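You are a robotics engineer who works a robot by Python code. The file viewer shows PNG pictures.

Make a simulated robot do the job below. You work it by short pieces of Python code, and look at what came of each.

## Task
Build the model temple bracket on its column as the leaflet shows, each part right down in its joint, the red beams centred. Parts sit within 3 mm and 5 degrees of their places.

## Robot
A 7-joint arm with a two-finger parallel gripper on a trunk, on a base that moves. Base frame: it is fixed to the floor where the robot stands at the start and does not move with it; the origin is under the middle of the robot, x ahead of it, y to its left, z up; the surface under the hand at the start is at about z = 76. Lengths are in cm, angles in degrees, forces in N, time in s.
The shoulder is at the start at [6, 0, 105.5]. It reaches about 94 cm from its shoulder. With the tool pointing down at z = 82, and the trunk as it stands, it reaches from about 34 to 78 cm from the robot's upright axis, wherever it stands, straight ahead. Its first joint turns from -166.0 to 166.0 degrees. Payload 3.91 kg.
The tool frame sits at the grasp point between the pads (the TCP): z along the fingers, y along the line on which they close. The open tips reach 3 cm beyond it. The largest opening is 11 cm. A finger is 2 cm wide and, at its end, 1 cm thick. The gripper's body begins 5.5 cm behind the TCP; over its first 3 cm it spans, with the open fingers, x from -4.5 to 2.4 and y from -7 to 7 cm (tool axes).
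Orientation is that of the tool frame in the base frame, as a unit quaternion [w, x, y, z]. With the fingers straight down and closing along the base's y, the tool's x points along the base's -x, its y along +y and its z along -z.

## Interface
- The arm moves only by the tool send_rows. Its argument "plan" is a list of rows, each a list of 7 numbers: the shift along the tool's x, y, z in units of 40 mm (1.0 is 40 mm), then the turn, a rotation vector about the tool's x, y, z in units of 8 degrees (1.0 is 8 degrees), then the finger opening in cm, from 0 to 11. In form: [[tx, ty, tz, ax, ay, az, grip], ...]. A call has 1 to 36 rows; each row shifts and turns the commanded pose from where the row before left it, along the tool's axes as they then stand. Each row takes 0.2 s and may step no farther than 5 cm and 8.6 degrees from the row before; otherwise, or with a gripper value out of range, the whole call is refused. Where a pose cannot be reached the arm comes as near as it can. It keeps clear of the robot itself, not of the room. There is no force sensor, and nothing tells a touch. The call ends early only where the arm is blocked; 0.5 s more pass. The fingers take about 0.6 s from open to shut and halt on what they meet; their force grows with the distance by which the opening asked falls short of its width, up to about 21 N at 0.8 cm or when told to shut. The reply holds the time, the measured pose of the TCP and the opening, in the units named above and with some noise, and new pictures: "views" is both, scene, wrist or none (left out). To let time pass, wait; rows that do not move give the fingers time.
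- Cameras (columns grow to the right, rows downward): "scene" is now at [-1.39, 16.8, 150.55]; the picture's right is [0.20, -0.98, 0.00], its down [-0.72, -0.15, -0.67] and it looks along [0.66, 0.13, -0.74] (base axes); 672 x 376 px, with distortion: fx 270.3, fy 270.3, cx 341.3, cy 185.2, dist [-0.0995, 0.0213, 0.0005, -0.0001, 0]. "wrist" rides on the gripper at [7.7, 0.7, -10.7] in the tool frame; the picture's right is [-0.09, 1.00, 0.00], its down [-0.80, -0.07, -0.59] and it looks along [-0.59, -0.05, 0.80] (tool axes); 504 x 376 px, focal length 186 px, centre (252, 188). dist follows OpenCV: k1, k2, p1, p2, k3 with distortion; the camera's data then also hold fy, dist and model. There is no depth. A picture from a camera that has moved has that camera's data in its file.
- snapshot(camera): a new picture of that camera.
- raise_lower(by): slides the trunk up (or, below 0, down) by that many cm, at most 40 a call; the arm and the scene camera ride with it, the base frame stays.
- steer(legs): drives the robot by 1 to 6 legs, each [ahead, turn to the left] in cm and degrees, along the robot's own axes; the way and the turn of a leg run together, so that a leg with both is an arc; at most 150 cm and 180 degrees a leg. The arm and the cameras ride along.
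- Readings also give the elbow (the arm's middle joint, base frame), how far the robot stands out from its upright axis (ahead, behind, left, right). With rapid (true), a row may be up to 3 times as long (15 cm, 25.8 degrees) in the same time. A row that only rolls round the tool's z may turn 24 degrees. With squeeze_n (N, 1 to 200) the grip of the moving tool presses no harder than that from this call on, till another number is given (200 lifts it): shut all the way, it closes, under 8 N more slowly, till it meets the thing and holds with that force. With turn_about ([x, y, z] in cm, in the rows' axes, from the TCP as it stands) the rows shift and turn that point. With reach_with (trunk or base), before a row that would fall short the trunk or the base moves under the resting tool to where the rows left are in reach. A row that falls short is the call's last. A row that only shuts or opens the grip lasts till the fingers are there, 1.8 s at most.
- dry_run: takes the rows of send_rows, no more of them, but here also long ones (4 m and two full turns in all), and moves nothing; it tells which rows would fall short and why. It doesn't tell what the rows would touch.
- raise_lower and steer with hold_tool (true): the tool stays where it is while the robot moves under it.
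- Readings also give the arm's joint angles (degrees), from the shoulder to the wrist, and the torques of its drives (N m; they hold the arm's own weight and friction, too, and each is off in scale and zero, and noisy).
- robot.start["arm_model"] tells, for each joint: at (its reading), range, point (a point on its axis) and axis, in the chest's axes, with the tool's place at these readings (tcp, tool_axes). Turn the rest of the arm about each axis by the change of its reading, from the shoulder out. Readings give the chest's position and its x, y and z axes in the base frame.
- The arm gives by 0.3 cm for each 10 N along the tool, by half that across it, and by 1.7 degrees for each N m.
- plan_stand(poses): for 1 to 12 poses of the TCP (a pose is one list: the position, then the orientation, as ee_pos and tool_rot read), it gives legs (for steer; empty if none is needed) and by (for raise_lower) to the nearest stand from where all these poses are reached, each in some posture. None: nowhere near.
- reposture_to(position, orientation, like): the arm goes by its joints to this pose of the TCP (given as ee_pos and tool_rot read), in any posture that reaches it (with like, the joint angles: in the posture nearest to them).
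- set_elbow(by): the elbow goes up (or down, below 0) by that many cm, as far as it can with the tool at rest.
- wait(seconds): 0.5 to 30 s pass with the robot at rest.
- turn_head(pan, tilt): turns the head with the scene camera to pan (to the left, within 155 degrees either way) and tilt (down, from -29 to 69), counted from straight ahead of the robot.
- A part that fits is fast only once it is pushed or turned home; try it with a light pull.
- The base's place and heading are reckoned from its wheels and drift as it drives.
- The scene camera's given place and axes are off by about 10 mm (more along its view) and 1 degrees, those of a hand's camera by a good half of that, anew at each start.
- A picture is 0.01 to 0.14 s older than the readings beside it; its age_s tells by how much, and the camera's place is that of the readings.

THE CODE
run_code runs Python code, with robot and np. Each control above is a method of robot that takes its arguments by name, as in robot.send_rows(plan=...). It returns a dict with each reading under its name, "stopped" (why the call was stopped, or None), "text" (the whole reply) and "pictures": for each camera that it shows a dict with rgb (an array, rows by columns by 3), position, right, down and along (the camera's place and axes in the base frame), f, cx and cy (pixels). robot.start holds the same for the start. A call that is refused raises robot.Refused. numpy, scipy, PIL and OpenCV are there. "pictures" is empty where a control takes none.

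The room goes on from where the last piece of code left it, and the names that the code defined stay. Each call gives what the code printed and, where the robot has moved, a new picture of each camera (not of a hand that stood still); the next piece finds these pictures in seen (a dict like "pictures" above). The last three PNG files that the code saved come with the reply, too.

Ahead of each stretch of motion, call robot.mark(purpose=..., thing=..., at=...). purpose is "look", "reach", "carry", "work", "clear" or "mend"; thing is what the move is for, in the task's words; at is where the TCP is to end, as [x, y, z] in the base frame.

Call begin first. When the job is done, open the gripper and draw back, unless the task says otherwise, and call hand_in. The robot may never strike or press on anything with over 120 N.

Request:
begin()

```text
The code runs in /workdir/runs/start0.
time_s: 0.0
ee_pos: [43.38, -14.31, 103.82]
tool_rot: [0.001, 0.0, 1.0, 0.0]
grip_width: 11.0
joint angles: [14.7, 12.5, -6.1, 115.4, 1.3, 53.0, -21.4]
joint torques: [-0.89, -12.68, -0.86, -7.27, -0.21, -0.04, -0.02]
elbow: [17.43, -3.36, 141.45]
trunk travel left (down, up): [-50.0, 11.0]
robot x, y, heading: [0.16, 0.03, -0.2]
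stands out: [48.9, 25.4, 25.8, 25.8]
chest position: [-1.67, -0.02, 105.81]
chest axes: [[0.9999, 0.0, 0.0158], [0.0, 1.0, 0.0], [-0.0158, 0.0, 0.9999]]
head pan, tilt: [11.7, 48.7]
at 0 s; pictures: scene, wrist
```

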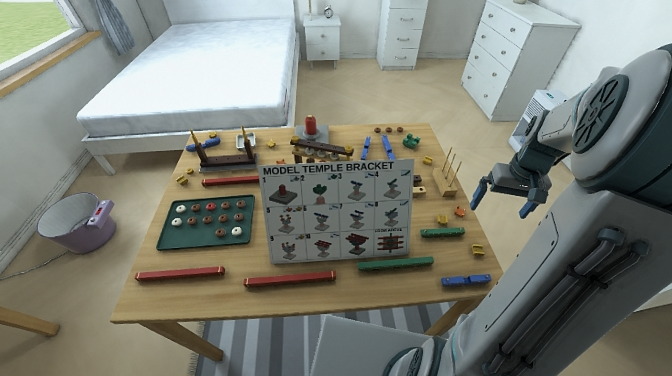

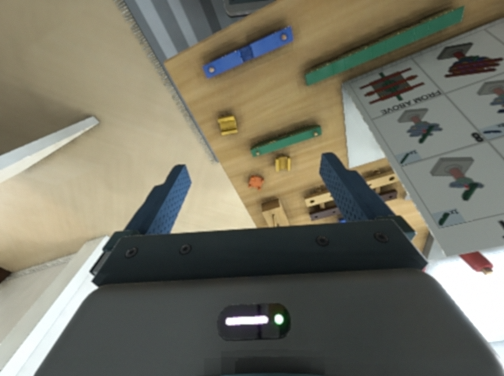

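```python
from PIL import Image
import cv2
print(robot.start.keys())
for k,v in robot.start.items():
    if k not in('pictures',): print(k, v)
s=robot.start['pictures']['scene']
print({k:v for k,v in s.items() if k!='rgb'})
w=robot.start['pictures']['wrist']
print({k:v for k,v in w.items() if k!='rgb'})
def crop(rgb,x0,y0,x1,y1,sc,name):
    im=Image.fromarray(rgb[y0:y1,x0:x1]).resize(((x1-x0)*sc,(y1-y0)*sc),Image.LANCZOS)
    im.save(name)
crop(s['rgb'],250,150,430,275,8,'a.png')
crop(s['rgb'],100,100,520,330,4,'b.png')
```

```text
dict_keys(['stopped', 'text', 'time_s', 'ee_pos', 'tool_rot', 'grip_width', 'joint angles', 'joint torques', 'elbow', 'trunk travel left (down, up)', 'robot x, y, heading', 'stands out', 'chest position', 'chest axes', 'head pan, tilt', 'pictures', 'arm_model'])
stopped None
text time_s: 0.0
ee_pos: [43.38, -14.31, 103.82]
tool_rot: [0.001, 0.0, 1.0, 0.0]
grip_width: 11.0
joint angles: [14.7, 12.5, -6.1, 115.4, 1.3, 53.0, -21.4]
joint torques: [-0.89, -12.68, -0.86, -7.27, -0.21, -0.04, -0.02]
elbow: [17.43, -3.36, 141.45]
trunk travel left (down, up): [-50.0, 11.0]
robot x, y, heading: [0.16, 0.03, -0.2]
stands out: [48.9, 25.4, 25.8, 25.8]
chest position: [-1.67, -0.02, 105.81]
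chest axes: [[0.9999, 0.0, 0.0158], [0.0, 1.0, 0.0], [-0.0158, 0.0, 0.9999]]
head pan, tilt: [11.7, 48.7]
time_s 0.0
ee_pos [43.38, -14.31, 103.82]
tool_rot [0.001, 0.0, 1.0, 0.0]
grip_width 11.0
joint angles [14.7, 12.5, -6.1, 115.4, 1.3, 53.0, -21.4]
joint torques [-0.89, -12.68, -0.86, -7.27, -0.21, -0.04, -0.02]
elbow [17.43, -3.36, 141.45]
trunk travel left (down, up) [-50.0, 11.0]
robot x, y, heading [0.16, 0.03, -0.2]
stands out [48.9, 25.4, 25.8, 25.8]
chest position [-1.67, -0.02, 105.81]
chest axes [[0.9999, 0.0, 0.0158], [0.0, 1.0, 0.0], [-0.0158, 0.0, 0.9999]]
head pan, tilt [11.7, 48.7]
arm_model {'at': [14.7, 12.47, -6.08, 115.41, 1.29, 52.98, -21.44], 'range': [[-164.0, 164.0], [-84.0, 118.0], [-147.0, 147.0], [2.0, 147.0], [-164.0, 164.0], [-115.0, 115.0], [-172.0, 172.0]], 'point': [[7.41, 0.0, -16.4], [7.66, 0.0, -0.4], [10.21, -0.63, 10.69], [19.61, -3.41, 35.71], [29.97, -7.42, 31.66], [47.22, -14.37, 16.81], [47.0, -14.36, 9.81]], 'axis': [[-0.0158, 0.0, -0.9999], [0.2538, 0.9673, -0.004], [0.2242, -0.0548, 0.973], [0.352, 0.9356, -0.0284], [0.7247, -0.2916, -0.6243], [0.3653, 0.9308, -0.0108], [-0.0303, 0.0003, -0.9995]], 'slides': [False, False, False, False, False, False, False], 'tcp': [46.6, -14.36, -3.69], 'tool_axes': [[-0.9995, -0.0001, 0.0303], [-0.0001, 1.0, 0.0003], [-0.0303, 0.0003, -0.9995]]}
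{'position': array([ -1.39,  16.8 , 150.55]), 'right': array([ 0.2035, -0.9791,  0.0032]), 'down': array([-0.7247, -0.1528, -0.6719]), 'along': array([ 0.6584,  0.1344, -0.7406]), 'f': 270.3, 'cx': 341.3, 'cy': 185.2, 'fy': 270.3, 'dist': array([-0.0995,  0.0213,  0.0005, -0.0001,  0.    ]), 'model': 'radial', 'age_s': 0.037}
{'position': array([ 35.58, -13.81, 114.57]), 'right': array([0.0889, 0.996 , 0.001 ]), 'down': array([ 0.8011, -0.0721,  0.5941]), 'along': array([ 0.5918, -0.0521, -0.8044]), 'f': 185.9, 'cx': 252.0, 'cy': 188.0, 'age_s': 0.052}
at 0 s; pictures: a.png, b.png
```

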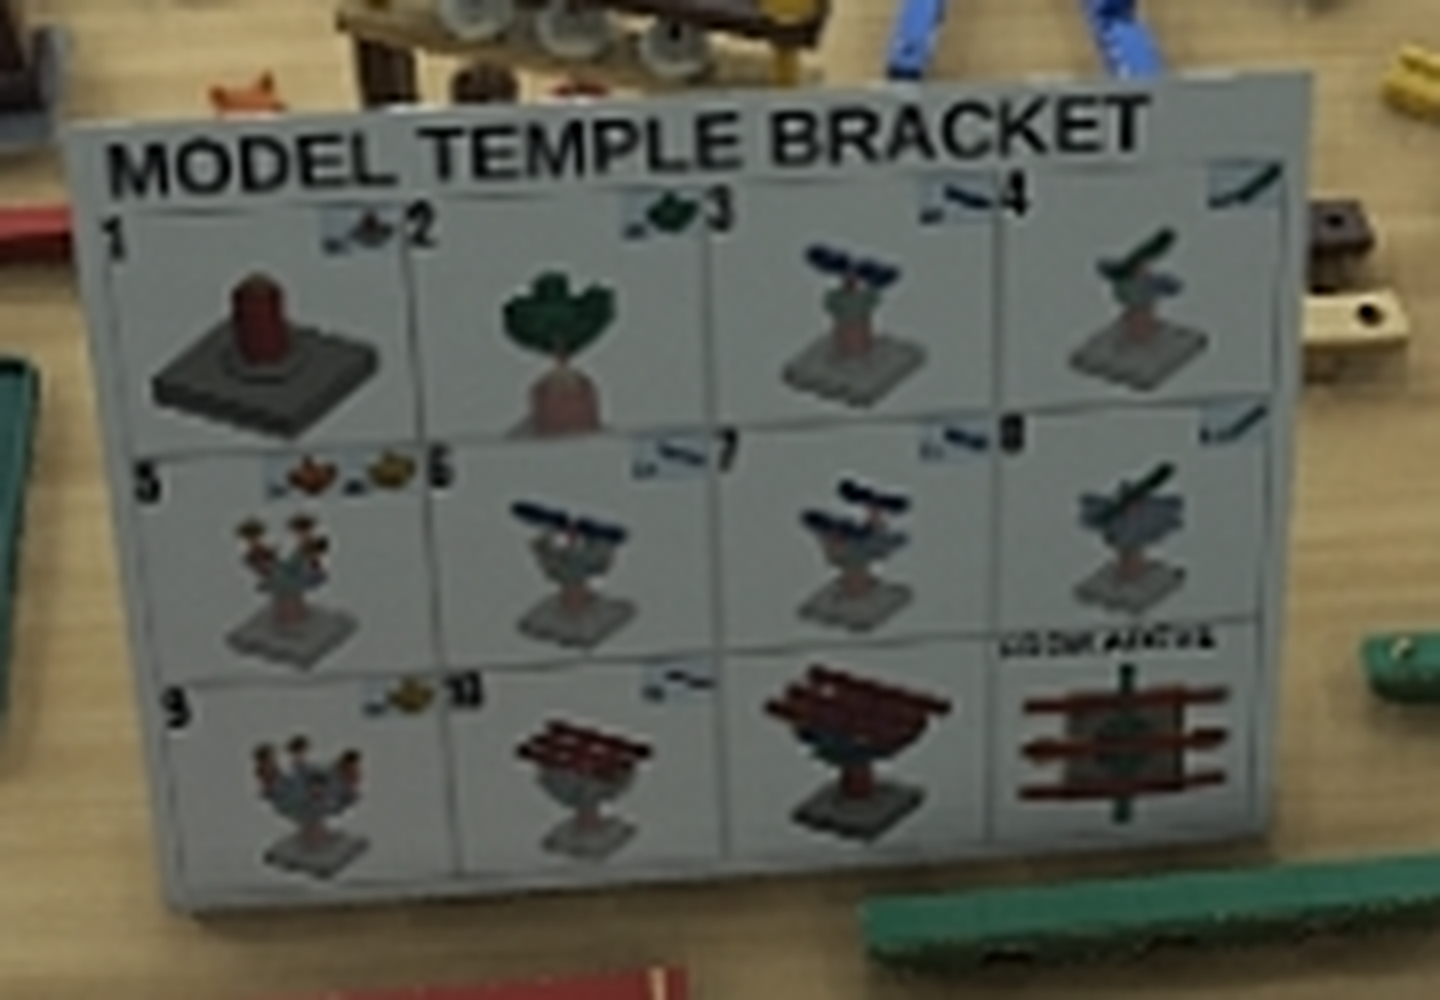

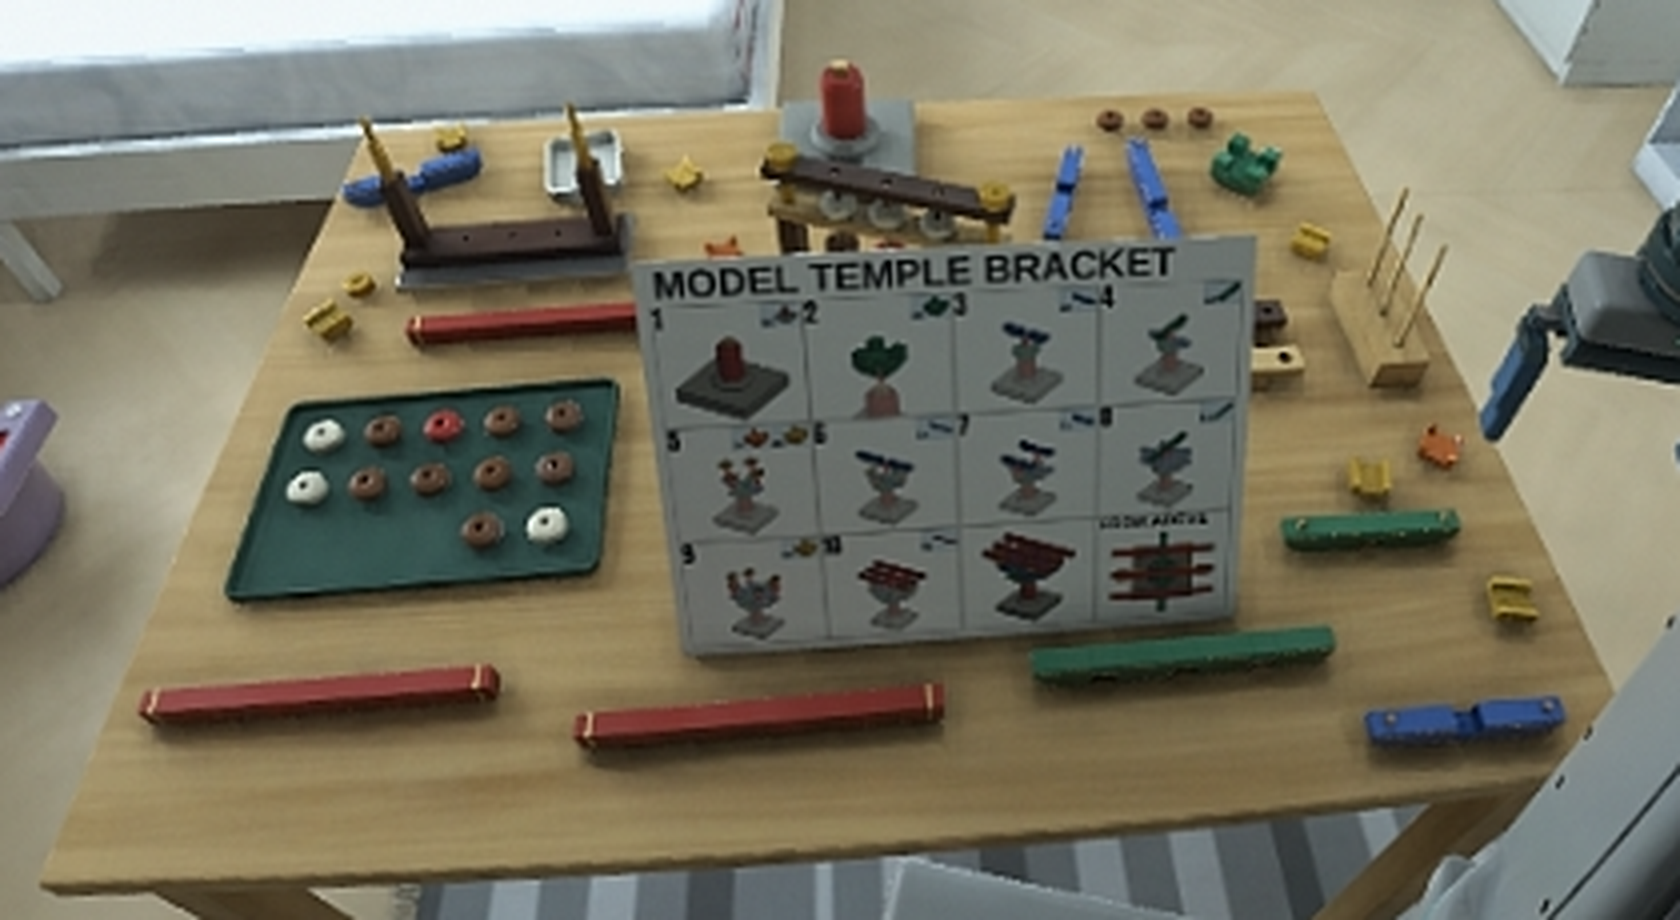

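```python
from scipy.spatial.transform import Rotation as Rot
def K(p):
    return np.array([[p['f'],0,p['cx']],[0,p.get('fy',p['f']),p['cy']],[0,0,1.]])
def Rc(p):
    R=np.array([p['right'],p['down'],p['along']],float).T
    U,S,V=np.linalg.svd(R); return U@V
def ray(p,u,v):
    d=p.get('dist',None)
    pt=cv2.undistortPoints(np.array([[[u,v]]],float),K(p),None if d is None else np.array(d,float))[0,0]
    r=Rc(p)@np.array([pt[0],pt[1],1.]); return r/np.linalg.norm(r)
def onz(p,u,v,z):
    r=ray(p,u,v); o=np.array(p['position'],float); return o+r*(z-o[2])/r[2]
def proj(p,X):
    X=np.atleast_2d(np.array(X,float))
    Xc=(X-np.array(p['position']))@Rc(p)
    d=p.get('dist',None)
    uv,_=cv2.projectPoints(Xc,np.zeros(3),np.zeros(3),K(p),None if d is None else np.array(d,float))
    return uv[:,0]
def avg(cam,n=8):
    ps=[robot.snapshot(camera=cam)['pictures'][cam] for i in range(n)]
    p=dict(ps[-1]); p['rgb']=np.mean([q['rgb'].astype(float) for q in ps],0).round().astype(np.uint8)
    for k in('position','right','down','along'): p[k]=np.mean([q[k] for q in ps],0)
    return p
S0=avg('scene',10); W0=avg('wrist',6)
print(S0['position'],S0['along'])
for n,(u,v,z) in dict(tFL=(111,321,76),tFR=(503,273,76),tBR=(429,123,76),tBL=(190,133,76),colbase=(311,137,79),green=(411,143,78),redA=(180,274,78),redB=(290,278,78),greenL=(396,262,78),greenS=(442,231,78),blueS=(466,279,78),leafL=(272,264,76),leafR=(409,254,76)).items():
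    print(n,onz(S0,u,v,z).round(1))
crop(S0['rgb'],170,105,330,200,10,'a.png')
crop(S0['rgb'],310,105,480,215,9,'b.png')
crop(W0['rgb'],180,0,504,260,5,'c.png')
```

```text
[ -1.39  16.8  150.55] [ 0.6584  0.1344 -0.7406]
tFL [ 3.3 81.4 76. ]
tFR [ 40.2 -24.1  76. ]
tBR [113.2  -2.7  76. ]
tBL [ 82.7 106.6  76. ]
colbase [86.8 48.2 79. ]
green [93.1  5.8 78. ]
redA [19.6 68.5 78. ]
redB [25.9 36.9 78. ]
greenL [36.8  8.2 78. ]
greenS [50.4 -5.5 78. ]
blueS [ 35.3 -11.9  78. ]
leafL [29.6 44.1 76. ]
leafR [41.3  4.3 76. ]
at 0 s; pictures: a.png, b.png, c.png
```

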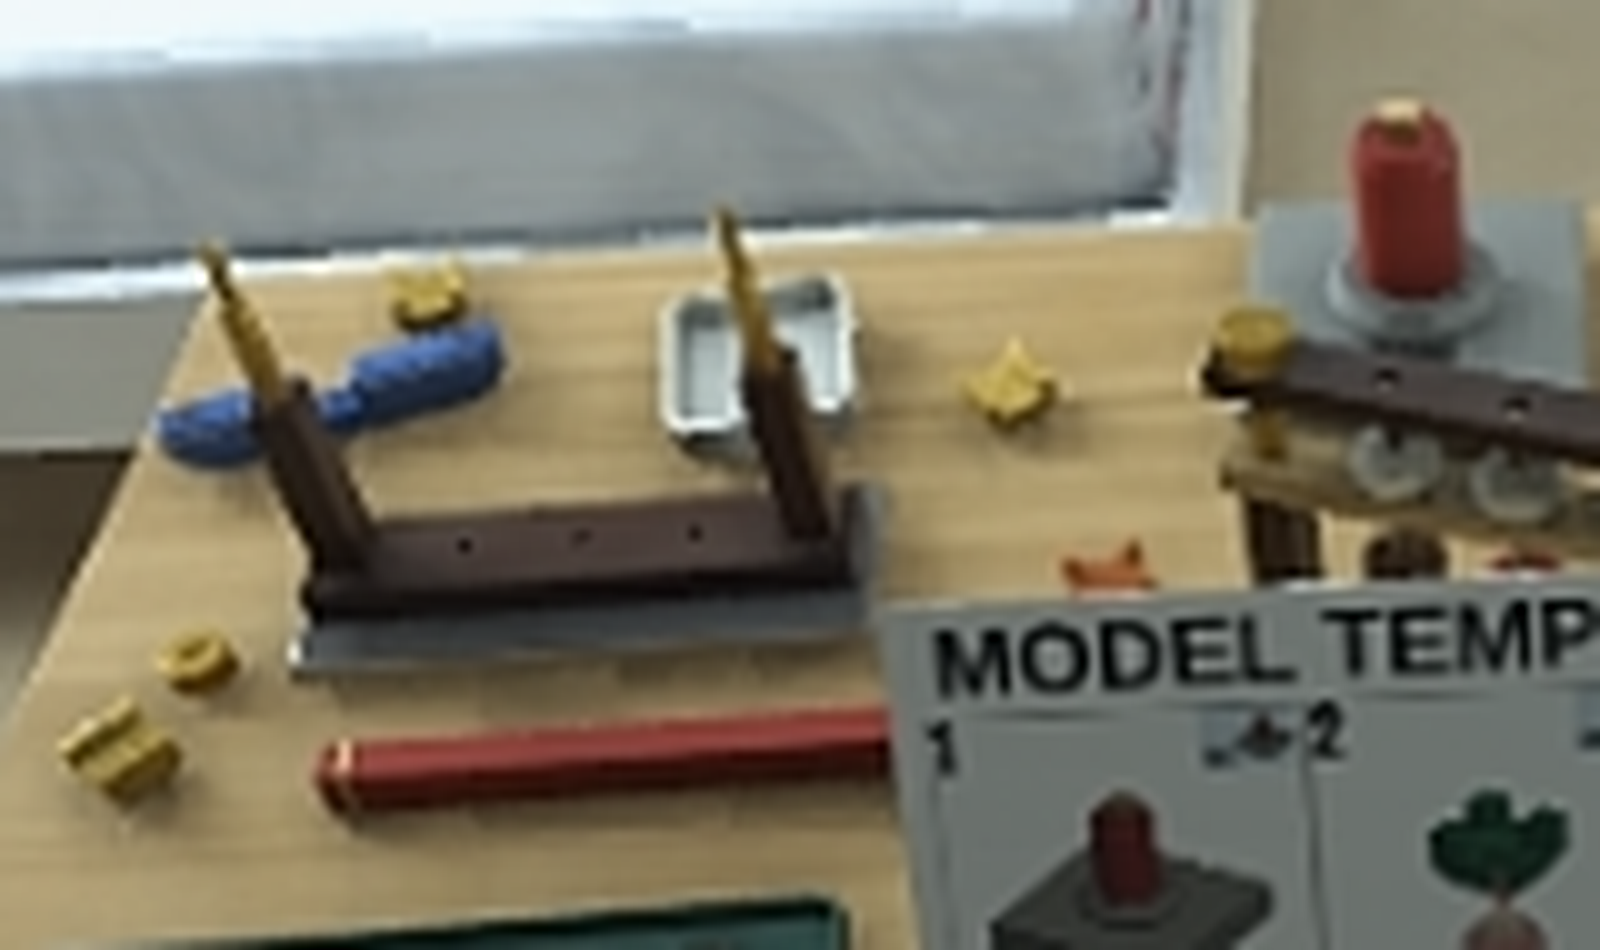

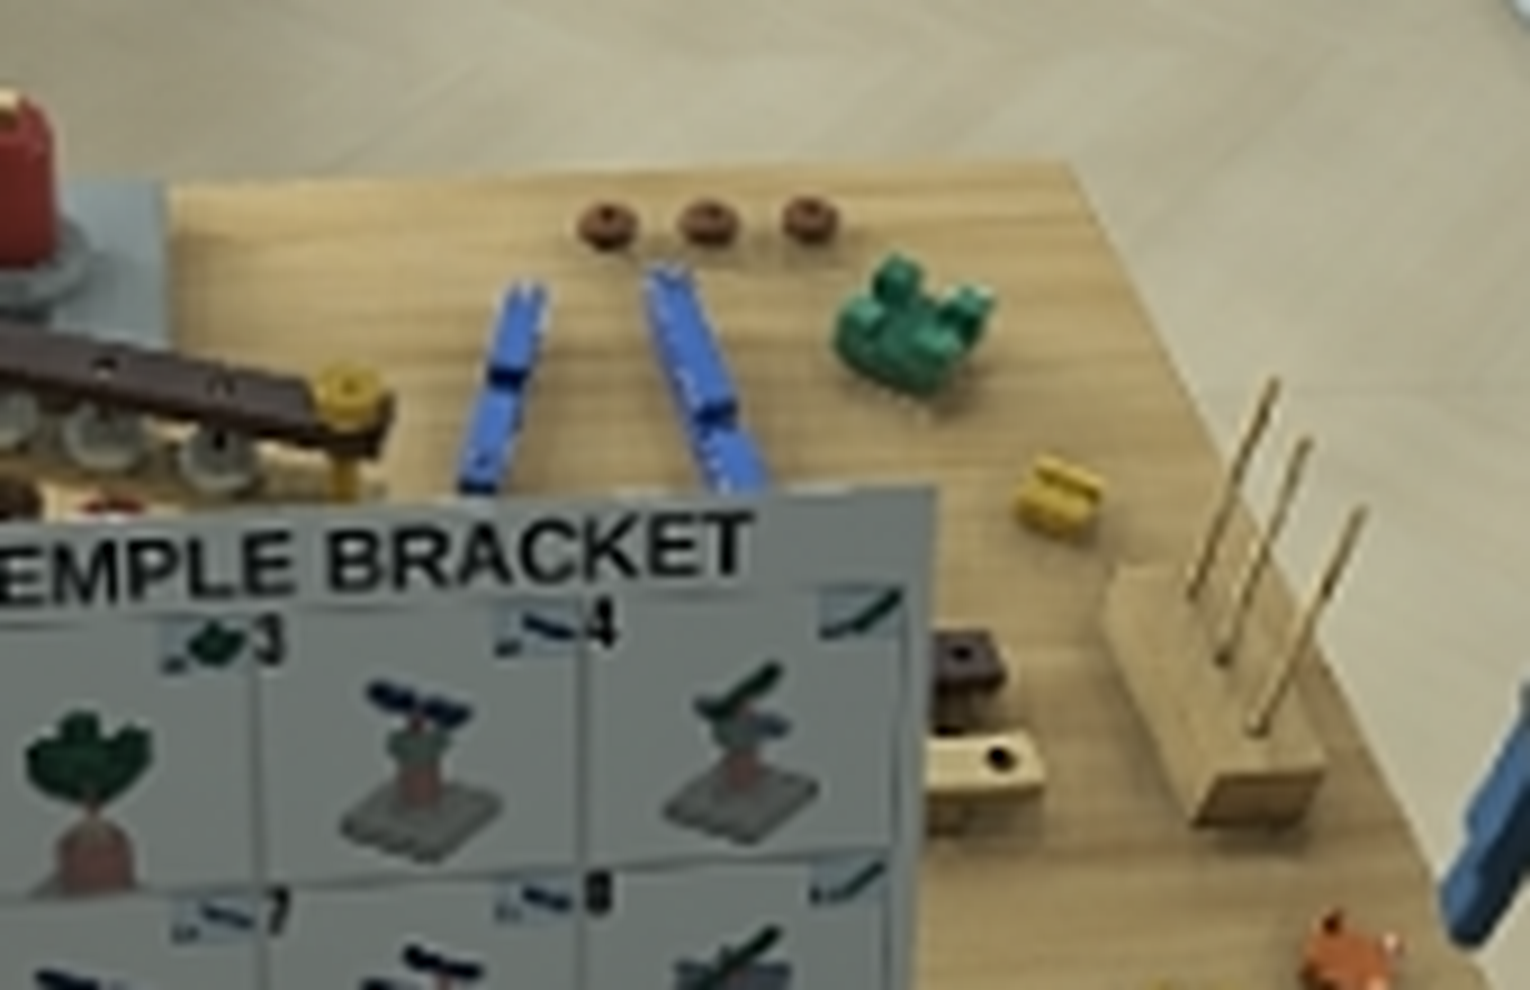

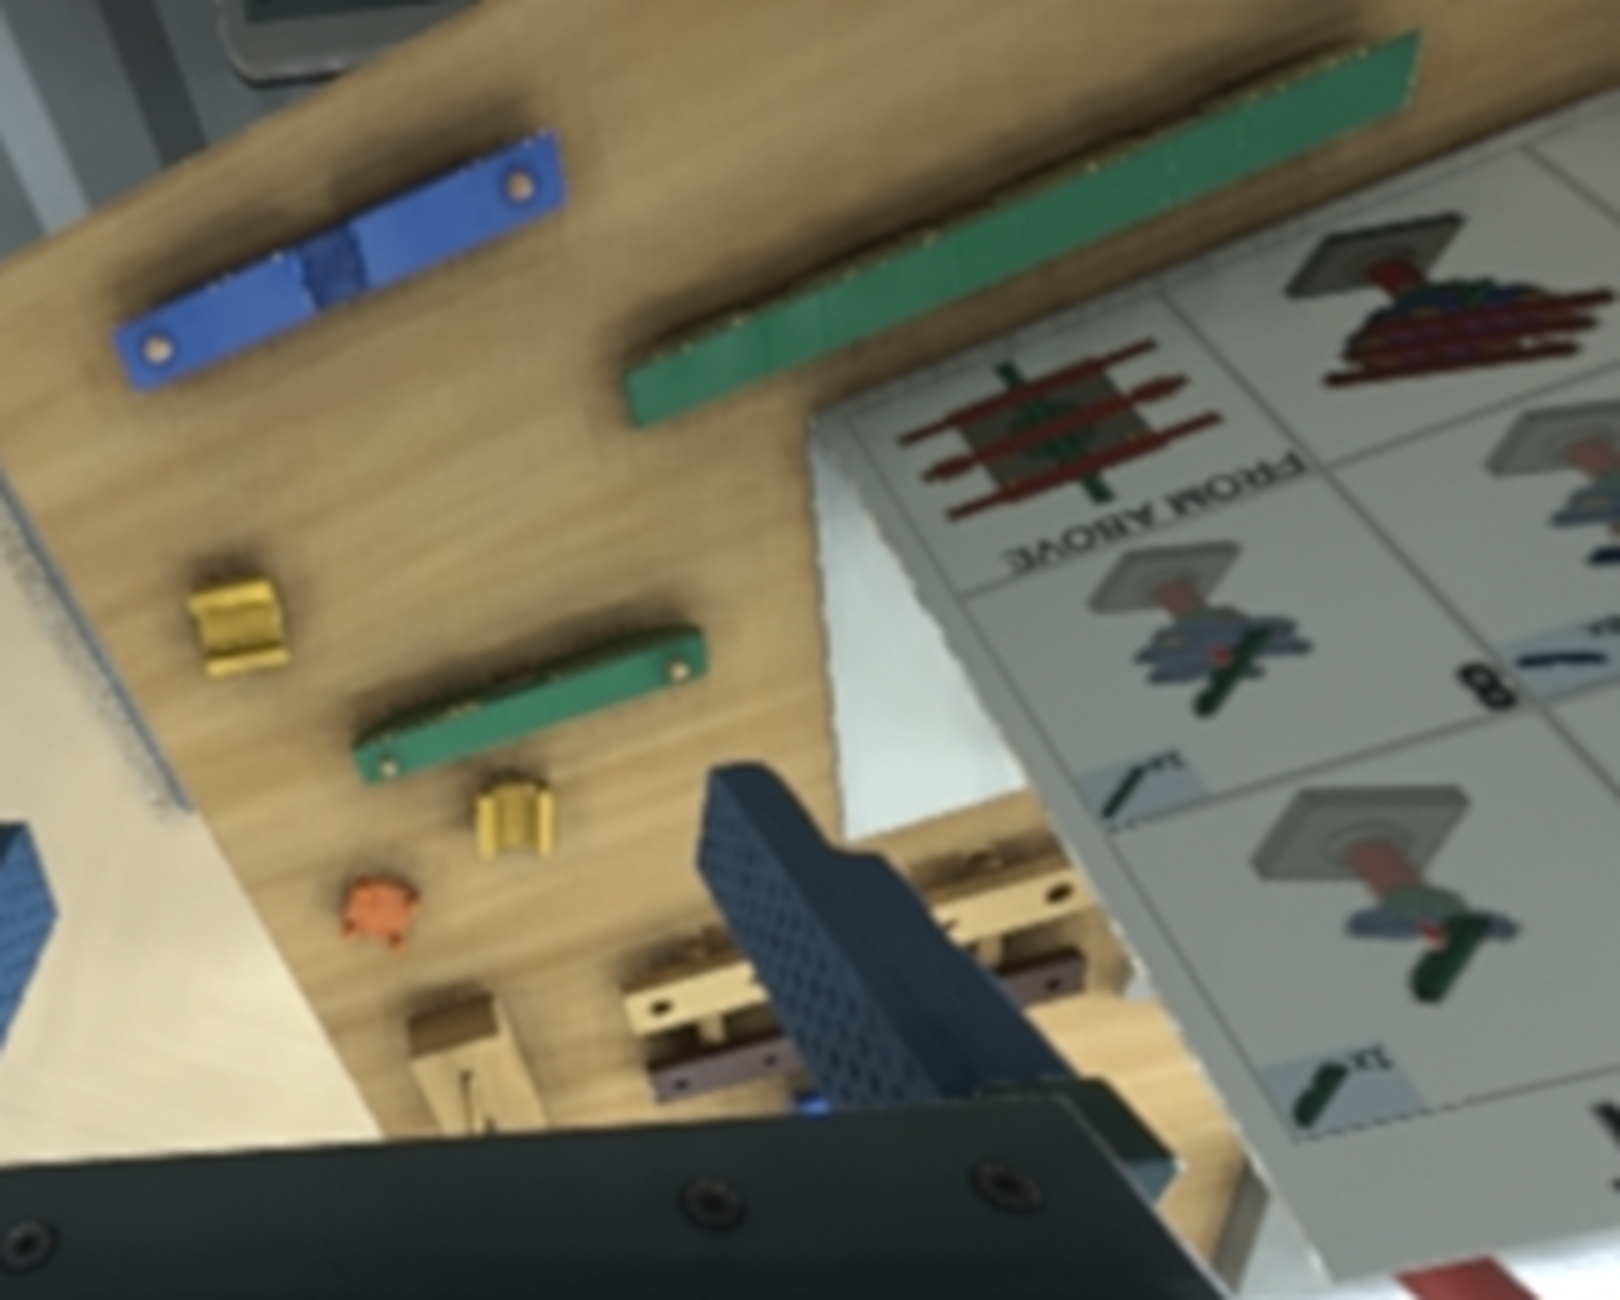

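```python
robot.mark(purpose='look',thing='room round the table',at=[43.4,-14.3,103.8])
r=robot.turn_head(pan=60,tilt=45); P1=r['pictures']['scene']
r=robot.turn_head(pan=-35,tilt=45); P2=r['pictures']['scene']
Image.fromarray(P1['rgb']).resize((1344,752),Image.LANCZOS).save('a.png')
Image.fromarray(P2['rgb']).resize((1344,752),Image.LANCZOS).save('b.png')
Image.fromarray(S0['rgb']).resize((1344,752),Image.LANCZOS).save('c.png')
print(P1['position'],P2['position'])
```

```text
[ -5.43  22.96 151.06] [ -2.5    9.72 151.1 ]
at 4 s; pictures: scene, wrist, a.png, b.png, c.png
```

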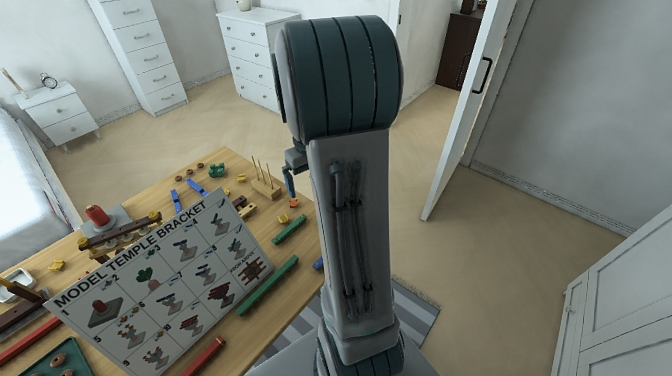

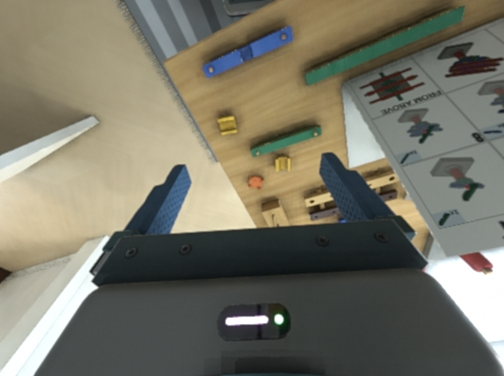

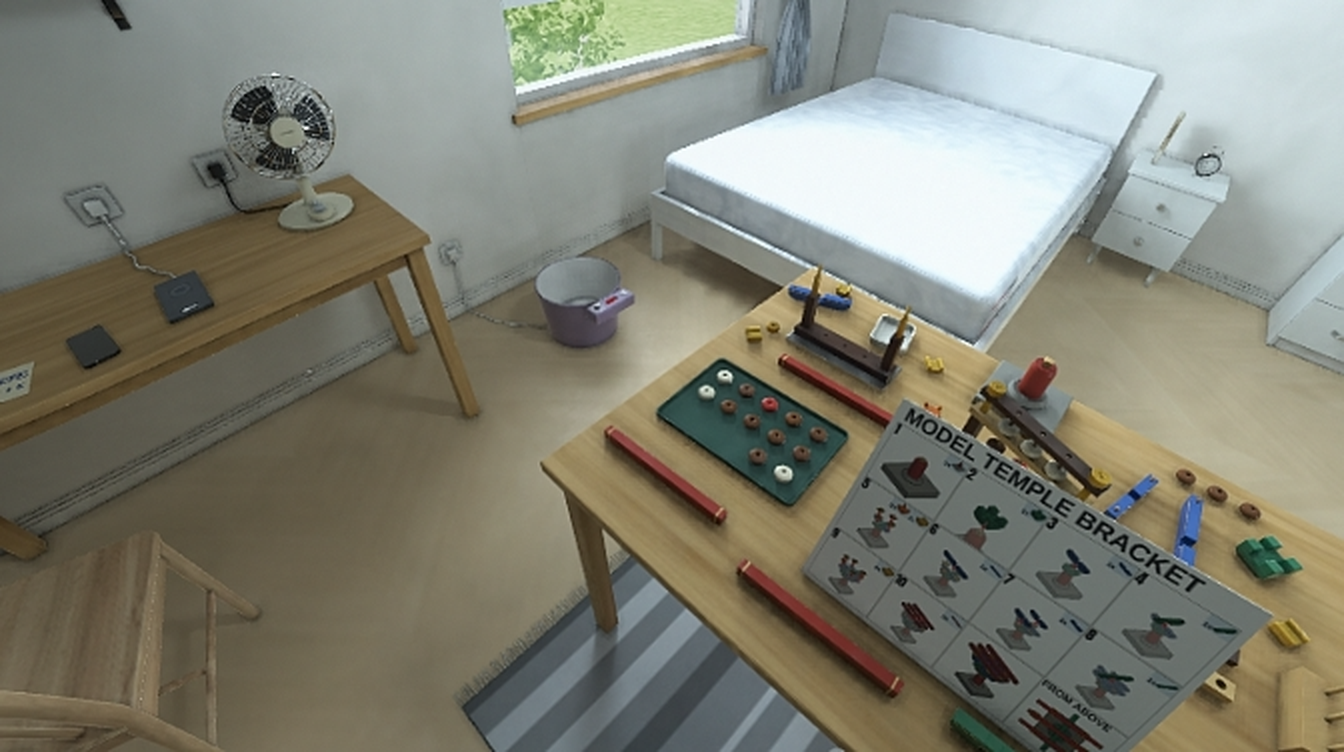

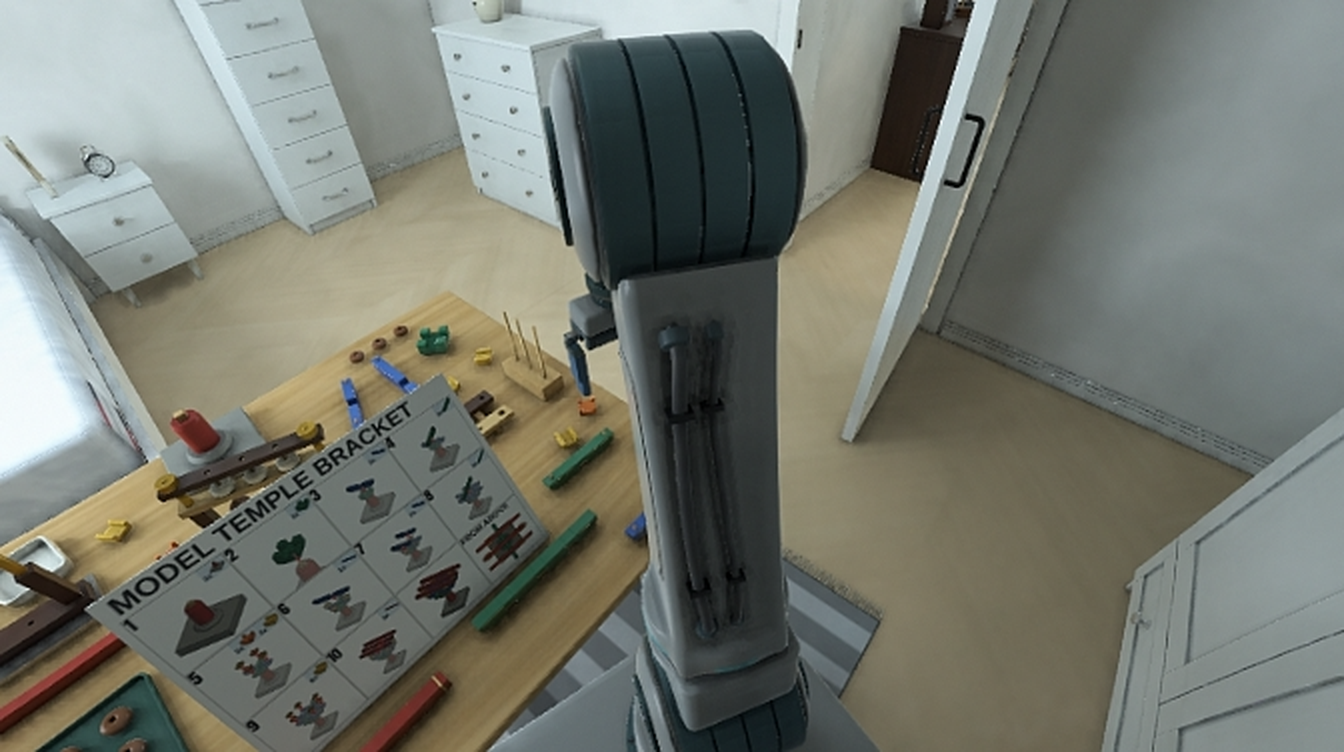

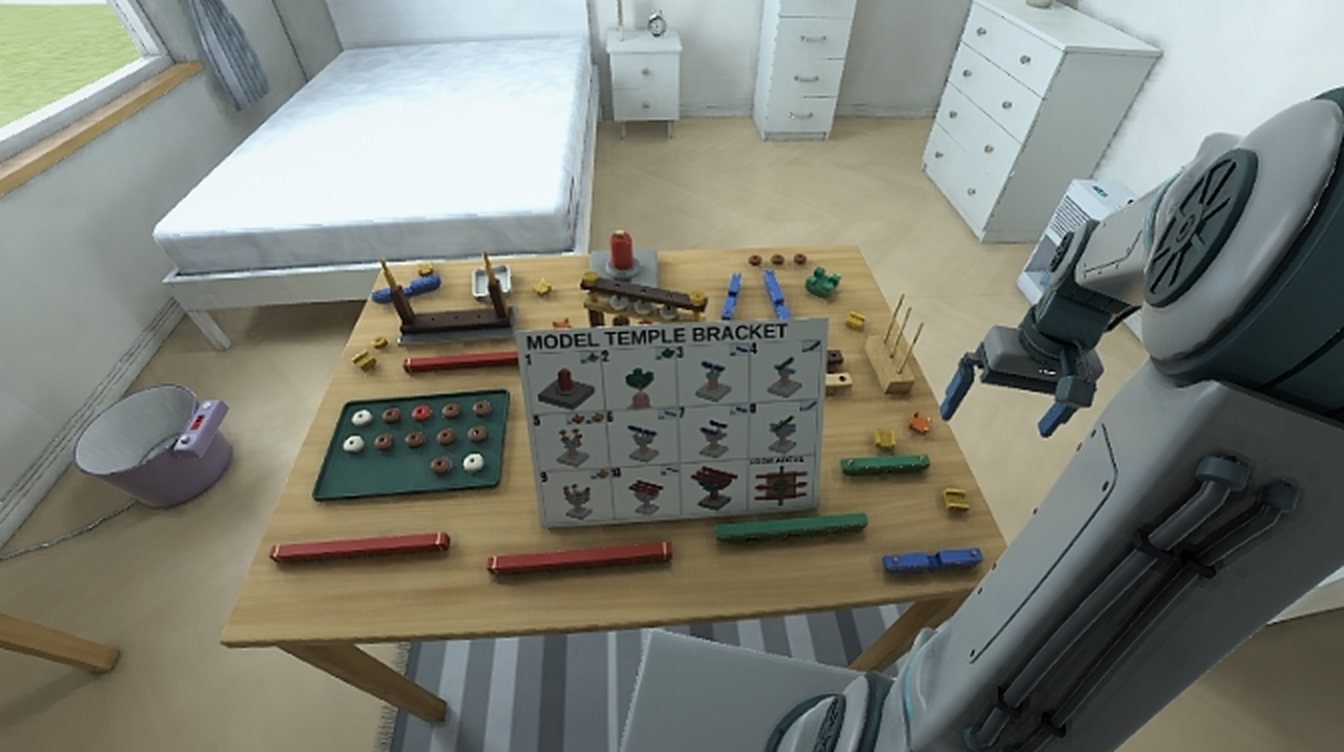

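```python
for n,(p,u,v,z) in dict(bedlegL=(S0,222/2,348/2,0),bedcornerTopR=(S0,570/2,215/2,55),bedL2=(P1,657/2,258/2,0),bedRframe=(P1,985/2,350/2,30),dresser=(S0,982/2,241/2,0),dresser2=(S0,922/2,172/2,0),purif=(S0,1020/2,290/2,0),doortip=(P2,848/2,441/2,0),doorhinge=(P2,925/2,330/2,0),wardrobe=(P2,1128/2,590/2,0),tlegFL=(S0,437/2,718/2,0),tlegFL2=(P1,607/2,628/2,0),bucket=(P1,590/2,345/2,0),desk=(P1,470/2,416/2,0),chair=(P1,255/2,614/2,0),night=(S0,625/2,137/2,0)).items():
    print(n,onz(p,u,v,z).round(1))
def ortho(p,x0,x1,y0,y1,z,res=0.1,yaw=0,org=(0,0)):
    xs=np.arange(x1,x0,-res); ys=np.arange(y1,y0,-res)
    X,Y=np.meshgrid(xs,ys,indexing='ij')
    c,s=np.cos(np.radians(yaw)),np.sin(np.radians(yaw))
    P=np.stack([org[0]+c*X-s*Y,org[1]+s*X+c*Y,np.full_like(X,z)],-1).reshape(-1,3)
    Xc=(P-np.array(p['position']))@Rc(p)
    x=Xc[:,0]/Xc[:,2]; y=Xc[:,1]/Xc[:,2]
    d=p.get('dist',None); r2=x*x+y*y
    if d is not None:
        k=1+d[0]*r2+d[1]*r2*r2
        x,y=x*k+2*d[2]*x*y+d[3]*(r2+2*x*x),y*k+d[2]*(r2+2*y*y)+2*d[3]*x*y
    u=x*p['f']+p['cx']; v=y*p.get('fy',p['f'])+p['cy']
    bad=(Xc[:,2]<=0.5)|(r2>4); u[bad]=-10
    return cv2.remap(p['rgb'],u.reshape(X.shape).astype(np.float32),v.reshape(X.shape).astype(np.float32),cv2.INTER_CUBIC)
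def grid(im,x0,x1,y0,y1,res,step=10,col=(255,255,255)):
    im=im.copy(); ov=im.copy()
    for x in np.arange(np.ceil(x0/step)*step,x1,step):
        r=int(round((x1-x)/res)); cv2.line(ov,(0,r),(im.shape[1],r),col,1)
    for y in np.arange(np.ceil(y0/step)*step,y1,step):
        c=int(round((y1-y)/res)); cv2.line(ov,(c,0),(c,im.shape[0]),col,1)
    im=cv2.addWeighted(im,0.7,ov,0.3,0)
    for x in np.arange(np.ceil(x0/step)*step,x1,step):
        r=int(round((x1-x)/res)); cv2.putText(im,'%g'%round(x,2),(2,r-2),0,0.45,(255,255,0),1)
    for y in np.arange(np.ceil(y0/step)*step,y1,step):
        c=int(round((y1-y)/res)); cv2.putText(im,'%g'%round(y,2),(c+2,12),0,0.45,(255,255,0),1)
    return im
Image.fromarray(grid(ortho(S0,20,115,-45,90,77,0.1,yaw=17),20,115,-45,90,0.1)).save('a.png')
Image.fromarray(grid(ortho(S0,-60,300,-200,200,0,0.4,yaw=17),-60,300,-200,200,0.4,50)).save('b.png')
Image.fromarray(grid(ortho(P2,-60,300,-250,150,0,0.4,yaw=17),-60,300,-250,150,0.4,50)).save('c.png')
```

```text
bedlegL [105.2 235.6   0. ]
bedcornerTopR [143.4  84.3  55. ]
bedL2 [102.4 231.2   0. ]
bedRframe [154.1  85.9  30. ]
dresser [250.2 -85.9   0. ]
dresser2 [318.  -62.8   0. ]
purif [213.  -96.9   0. ]
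doortip [  61.5 -105.3    0. ]
doorhinge [  83.8 -179.6    0. ]
wardrobe [ -28.1 -132.1    0. ]
tlegFL [ 6.8 79.8  0. ]
tlegFL2 [ 5.1 78.2  0. ]
bucket [ 46.9 186.6   0. ]
desk [ -7.5 172.2   0. ]
chair [-82.8 128.6   0. ]
night [322.  121.1   0. ]
at 4 s; pictures: a.png, b.png, c.png
```

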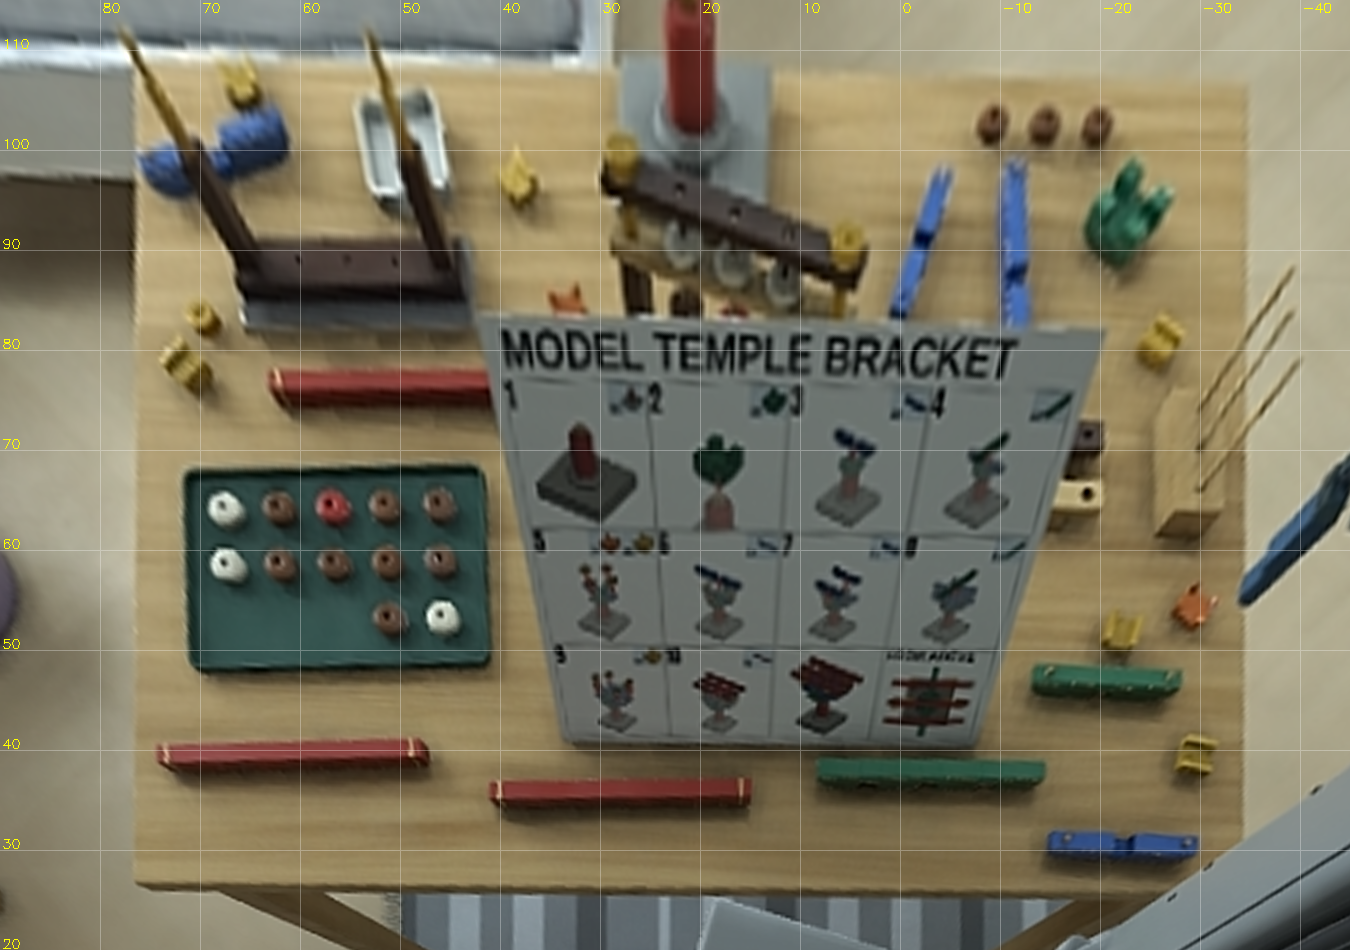

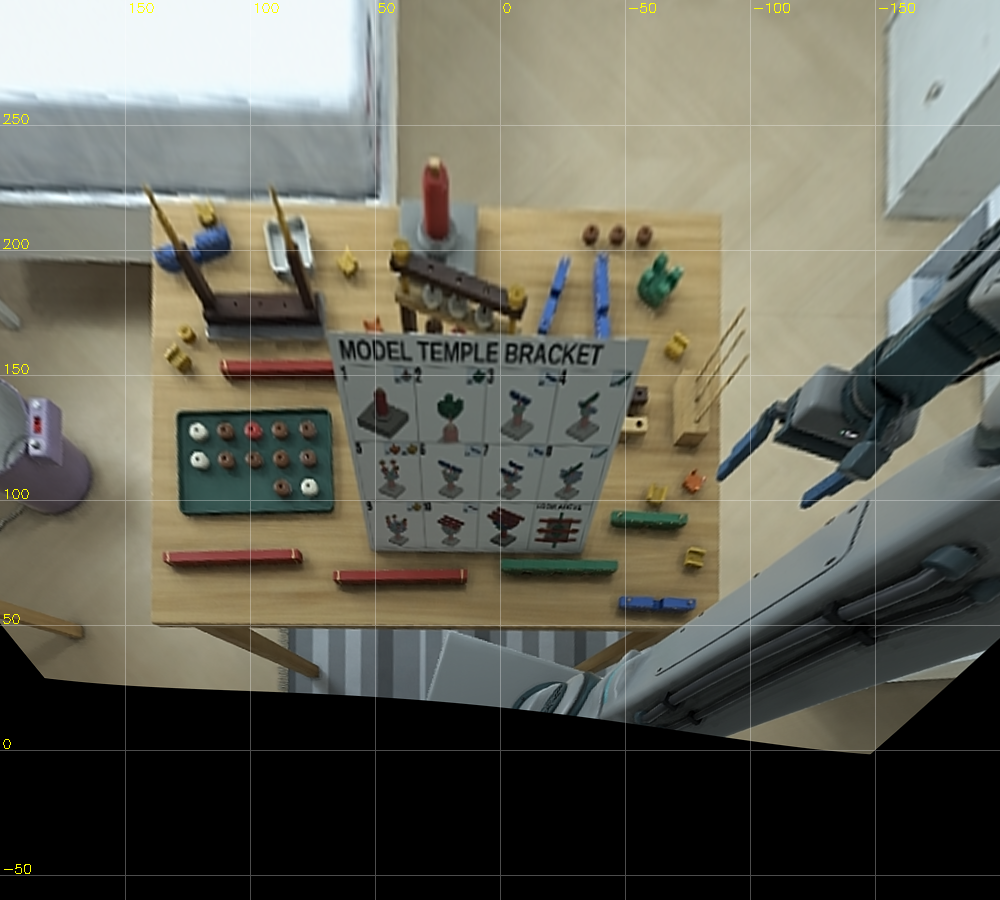

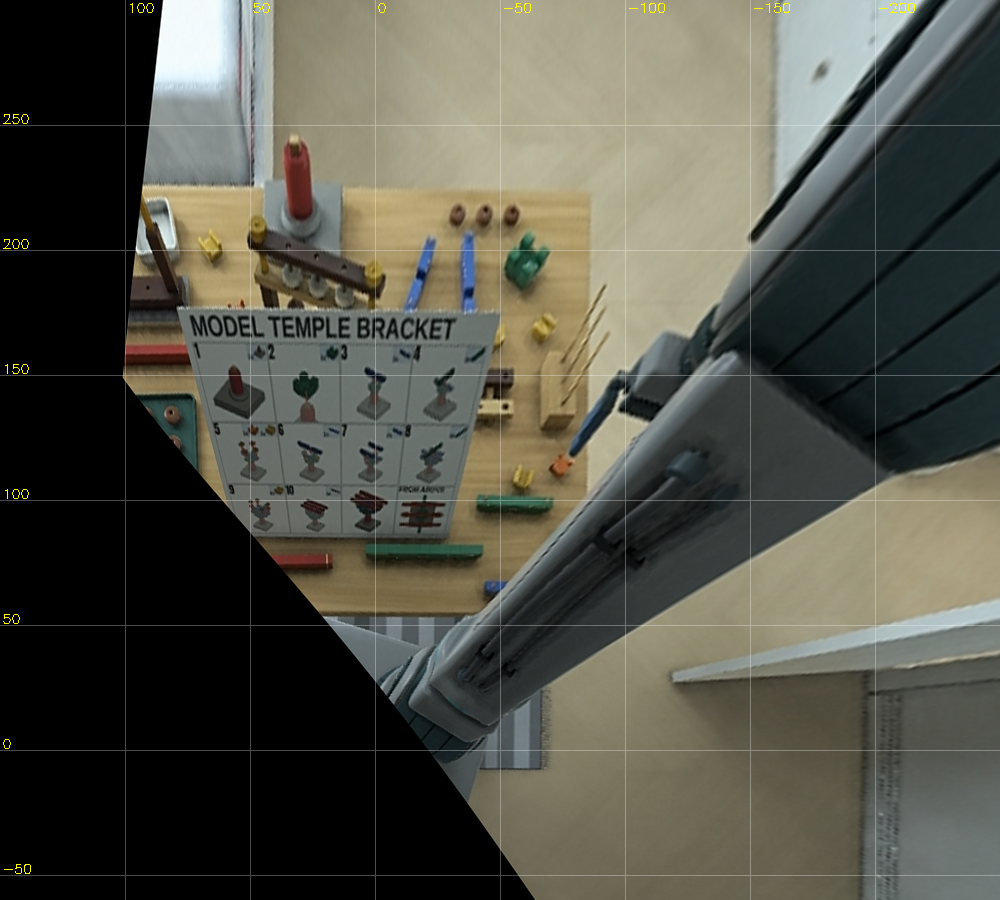

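```python
import time
from scipy.spatial.transform import Slerp
def q2R(q): return Rot.from_quat([q[1],q[2],q[3],q[0]]).as_matrix()
def R2q(R):
    q=Rot.from_matrix(R).as_quat(); return [q[3],q[0],q[1],q[2]]
def Rz(a): return Rot.from_euler('z',a,degrees=True).as_matrix()
def Ry(a): return Rot.from_euler('y',a,degrees=True).as_matrix()
def Rx(a): return Rot.from_euler('x',a,degrees=True).as_matrix()
RD=np.diag([-1.,1,-1])
def tool(yaw,pitch=0,roll=0):
    # yaw: direction the camera looks along (tool -x); pitch>0 leans the fingers forward
    return Rz(yaw)@Ry(-pitch)@Rx(roll)@RD
TY=17.
def T2B(p): return Rz(TY)@np.array(p,float)
def B2T(p): return Rz(-TY)@np.array(p,float)
class St: pass
st=St(); st.r=robot.start; st.p=np.array(robot.start['ee_pos'],float); st.R=q2R(robot.start['tool_rot']); st.g=11.
LOG=[]
def path_rows(wps,p0,R0,g0,vmax=4.0,wmax=7.5,blend=4.0,vend=None):
    # wps: list of (p,R,g); rounded corners, eased ends
    P=[np.array(p0,float)];Rs=[R0];G=[g0]
    for p,R,g in wps:
        P.append(P[-1] if p is None else np.array(p,float));Rs.append(Rs[-1] if R is None else R);G.append(G[-1] if g is None else g)
    n=len(P)-1
    rv=[Rot.from_matrix(Rs[i+1]@Rs[i].T).as_rotvec() for i in range(n)]
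    L=[max(np.linalg.norm(P[i+1]-P[i]),np.degrees(np.linalg.norm(rv[i]))*vmax/wmax,1e-3) for i in range(n)]
    S=np.r_[0,np.cumsum(L)]
    b=[0]+[min(blend,L[i]/2,L[i+1]/2) for i in range(n-1)]+[0]
    def fr(s):
        f=np.zeros(n)
        for i in range(n):
            def ramp(x,bb):
                if bb<=0: return max(x,0)
                return 0 if x<-bb else (x if x>bb else (x+bb)**2/(4*bb))
            f[i]=(ramp(s-S[i],b[i])-ramp(s-S[i+1],b[i+1]))/L[i]
        return f
    tot=S[-1]; ss=[0];
    # speed profile
    acc=vmax/2.5
    N=max(1,int(np.ceil(tot/vmax)))
    while True:
        v=np.array([min(vmax,acc*(i+1),acc*0.7*(N-i)) for i in range(N)])
        if v.sum()>=tot: break
        N+=1
    ss=np.cumsum(v*tot/v.sum())
    rows=[];p=P[0];R=R0
    for s in ss:
        f=fr(s); q=P[0]+sum(f[i]*(P[i+1]-P[i]) for i in range(n)); Q=R0
        for i in range(n): Q=Rot.from_rotvec(rv[i]*f[i]).as_matrix()@Q
        g=G[0]+sum(f[i]*(G[i+1]-G[i]) for i in range(n))
        rows.append([*(R.T@(q-p)/4),*(np.degrees(Rot.from_matrix(R.T@Q).as_rotvec())/8),float(np.clip(g,0,11))])
        p,R=q,Q
    return [[float(x) for x in r] for r in rows],P[-1],Rs[-1],G[-1]
def upd(r):
    st.r=r; LOG.append({k:v for k,v in r.items() if k not in('pictures','text')})
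def meas(): return np.array(st.r['ee_pos'],float),q2R(st.r['tool_rot'])
def resync(): st.p,st.R=meas()
def show(r):
    p,R=np.array(r['ee_pos']),q2R(r['tool_rot'])
    print('t',r['time_s'],'stop',r['stopped'],'p',p,'err',(p-st.p).round(2),'rot err',np.degrees(Rot.from_matrix(R@st.R.T).as_rotvec()).round(2),'grip',r['grip_width'],'J',r['joint angles'],'tq',r['joint torques'])
def go(wps,dry=False,quiet=False,**kw):
    pk={k:kw.pop(k) for k in('vmax','wmax','blend') if k in kw}
    rows,p,R,g=path_rows(wps,st.p,st.R,st.g,**pk)
    if dry:
        for i in range(0,1): print(len(rows),robot.dry_run(plan=rows[:36])['text'][:900])
        return
    for i in range(0,len(rows),36):
        r=robot.send_rows(plan=rows[i:i+36],**kw); upd(r)
        if r['stopped']: break
    st.p,st.R,st.g=p,R,g
    if not quiet or r['stopped']: show(r)
    if r['stopped']: print(r['text']); resync()
    return r
go([(T2B([36,-12,106]),tool(17,20),None),(T2B([39,12,101]),tool(17,38),None)],dry=True)
print(onz(S0,325,315,30),ray(S0,325,315))
```

```text
12 would fall short: row 7, 8, 9, 10, 11 (row 7: joint 4 at its end (1 is at the shoulder); short by 2.1 cm and 2.0 degrees; the last pose is in reach with the trunk moved by -5.0 cm; with reach_with the robot looks for a place from which the rows are in reach)
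[31.24043621 30.27844354 30.        ] [ 0.25976883  0.10730103 -0.95969091]
at 4 s; pictures: scene, wrist
```

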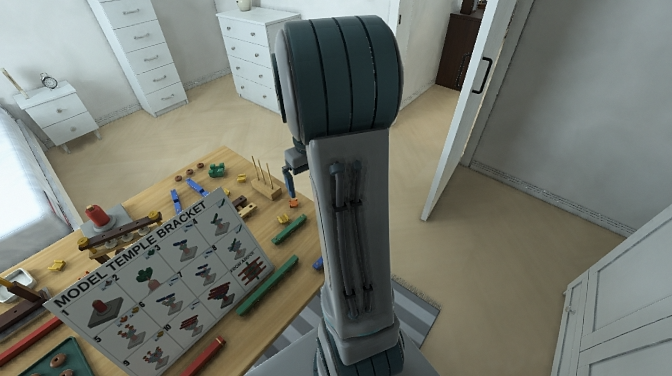

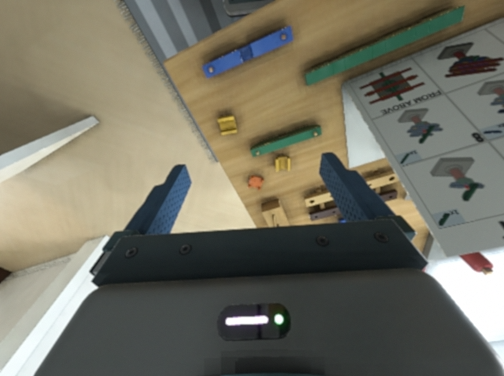

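```python
p0,R0=np.array(robot.start['ee_pos']),q2R(robot.start['tool_rot'])
CT0=R0.T@(W0['position']-p0); CR0=R0.T@Rc(W0)
print(CT0,CR0.T)
def wcam(p,R,ct=None,cr=None):
    ct=CT0 if ct is None else ct; cr=CR0 if cr is None else cr
    M=R@cr
    return dict(position=p+R@ct,right=M[:,0],down=M[:,1],along=M[:,2],f=185.9,cx=252.,cy=188.)
LC=[T2B(x) for x in([40.5,34,76],[40.5,-7.5,76],[54,-7.5,99],[54,34,99])]
for pos,yaw,pit in (([43,12,102],17,25),([44,12,101],17,30),([44,14,99],17,25),([43,16,98],17,20)):
    p=T2B(pos);R=tool(yaw,pit)
    print(pos,yaw,pit,proj(wcam(p,R),LC).round().tolist())
    go([(T2B([40,-12,105]),tool(17,12),None),(p,R,None)],dry=True)
```

```text
[  7.77848442   0.5        -10.76557848] [[-8.89303329e-02  9.96037537e-01 -7.87914744e-04]
 [-8.02334680e-01 -7.21044433e-02 -5.92503174e-01]
 [-5.90212214e-01 -5.20593332e-02  8.05567730e-01]]
[43, 12, 102] 17 25 [[425.0, -24.0], [98.0, 17.0], [117.0, 217.0], [435.0, 195.0]]
12 every row is in reach
[44, 12, 101] 17 30 [[454.0, -66.0], [71.0, -14.0], [110.0, 215.0], [444.0, 192.0]]
12 every row is in reach
[44, 14, 99] 17 25 [[426.0, -27.0], [66.0, 19.0], [88.0, 238.0], [437.0, 217.0]]
13 every row is in reach
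[43, 16, 98] 17 20 [[394.0, 14.0], [70.0, 52.0], [73.0, 256.0], [421.0, 237.0]]
14 every row is in reach
at 4 s; pictures: scene, wrist
```

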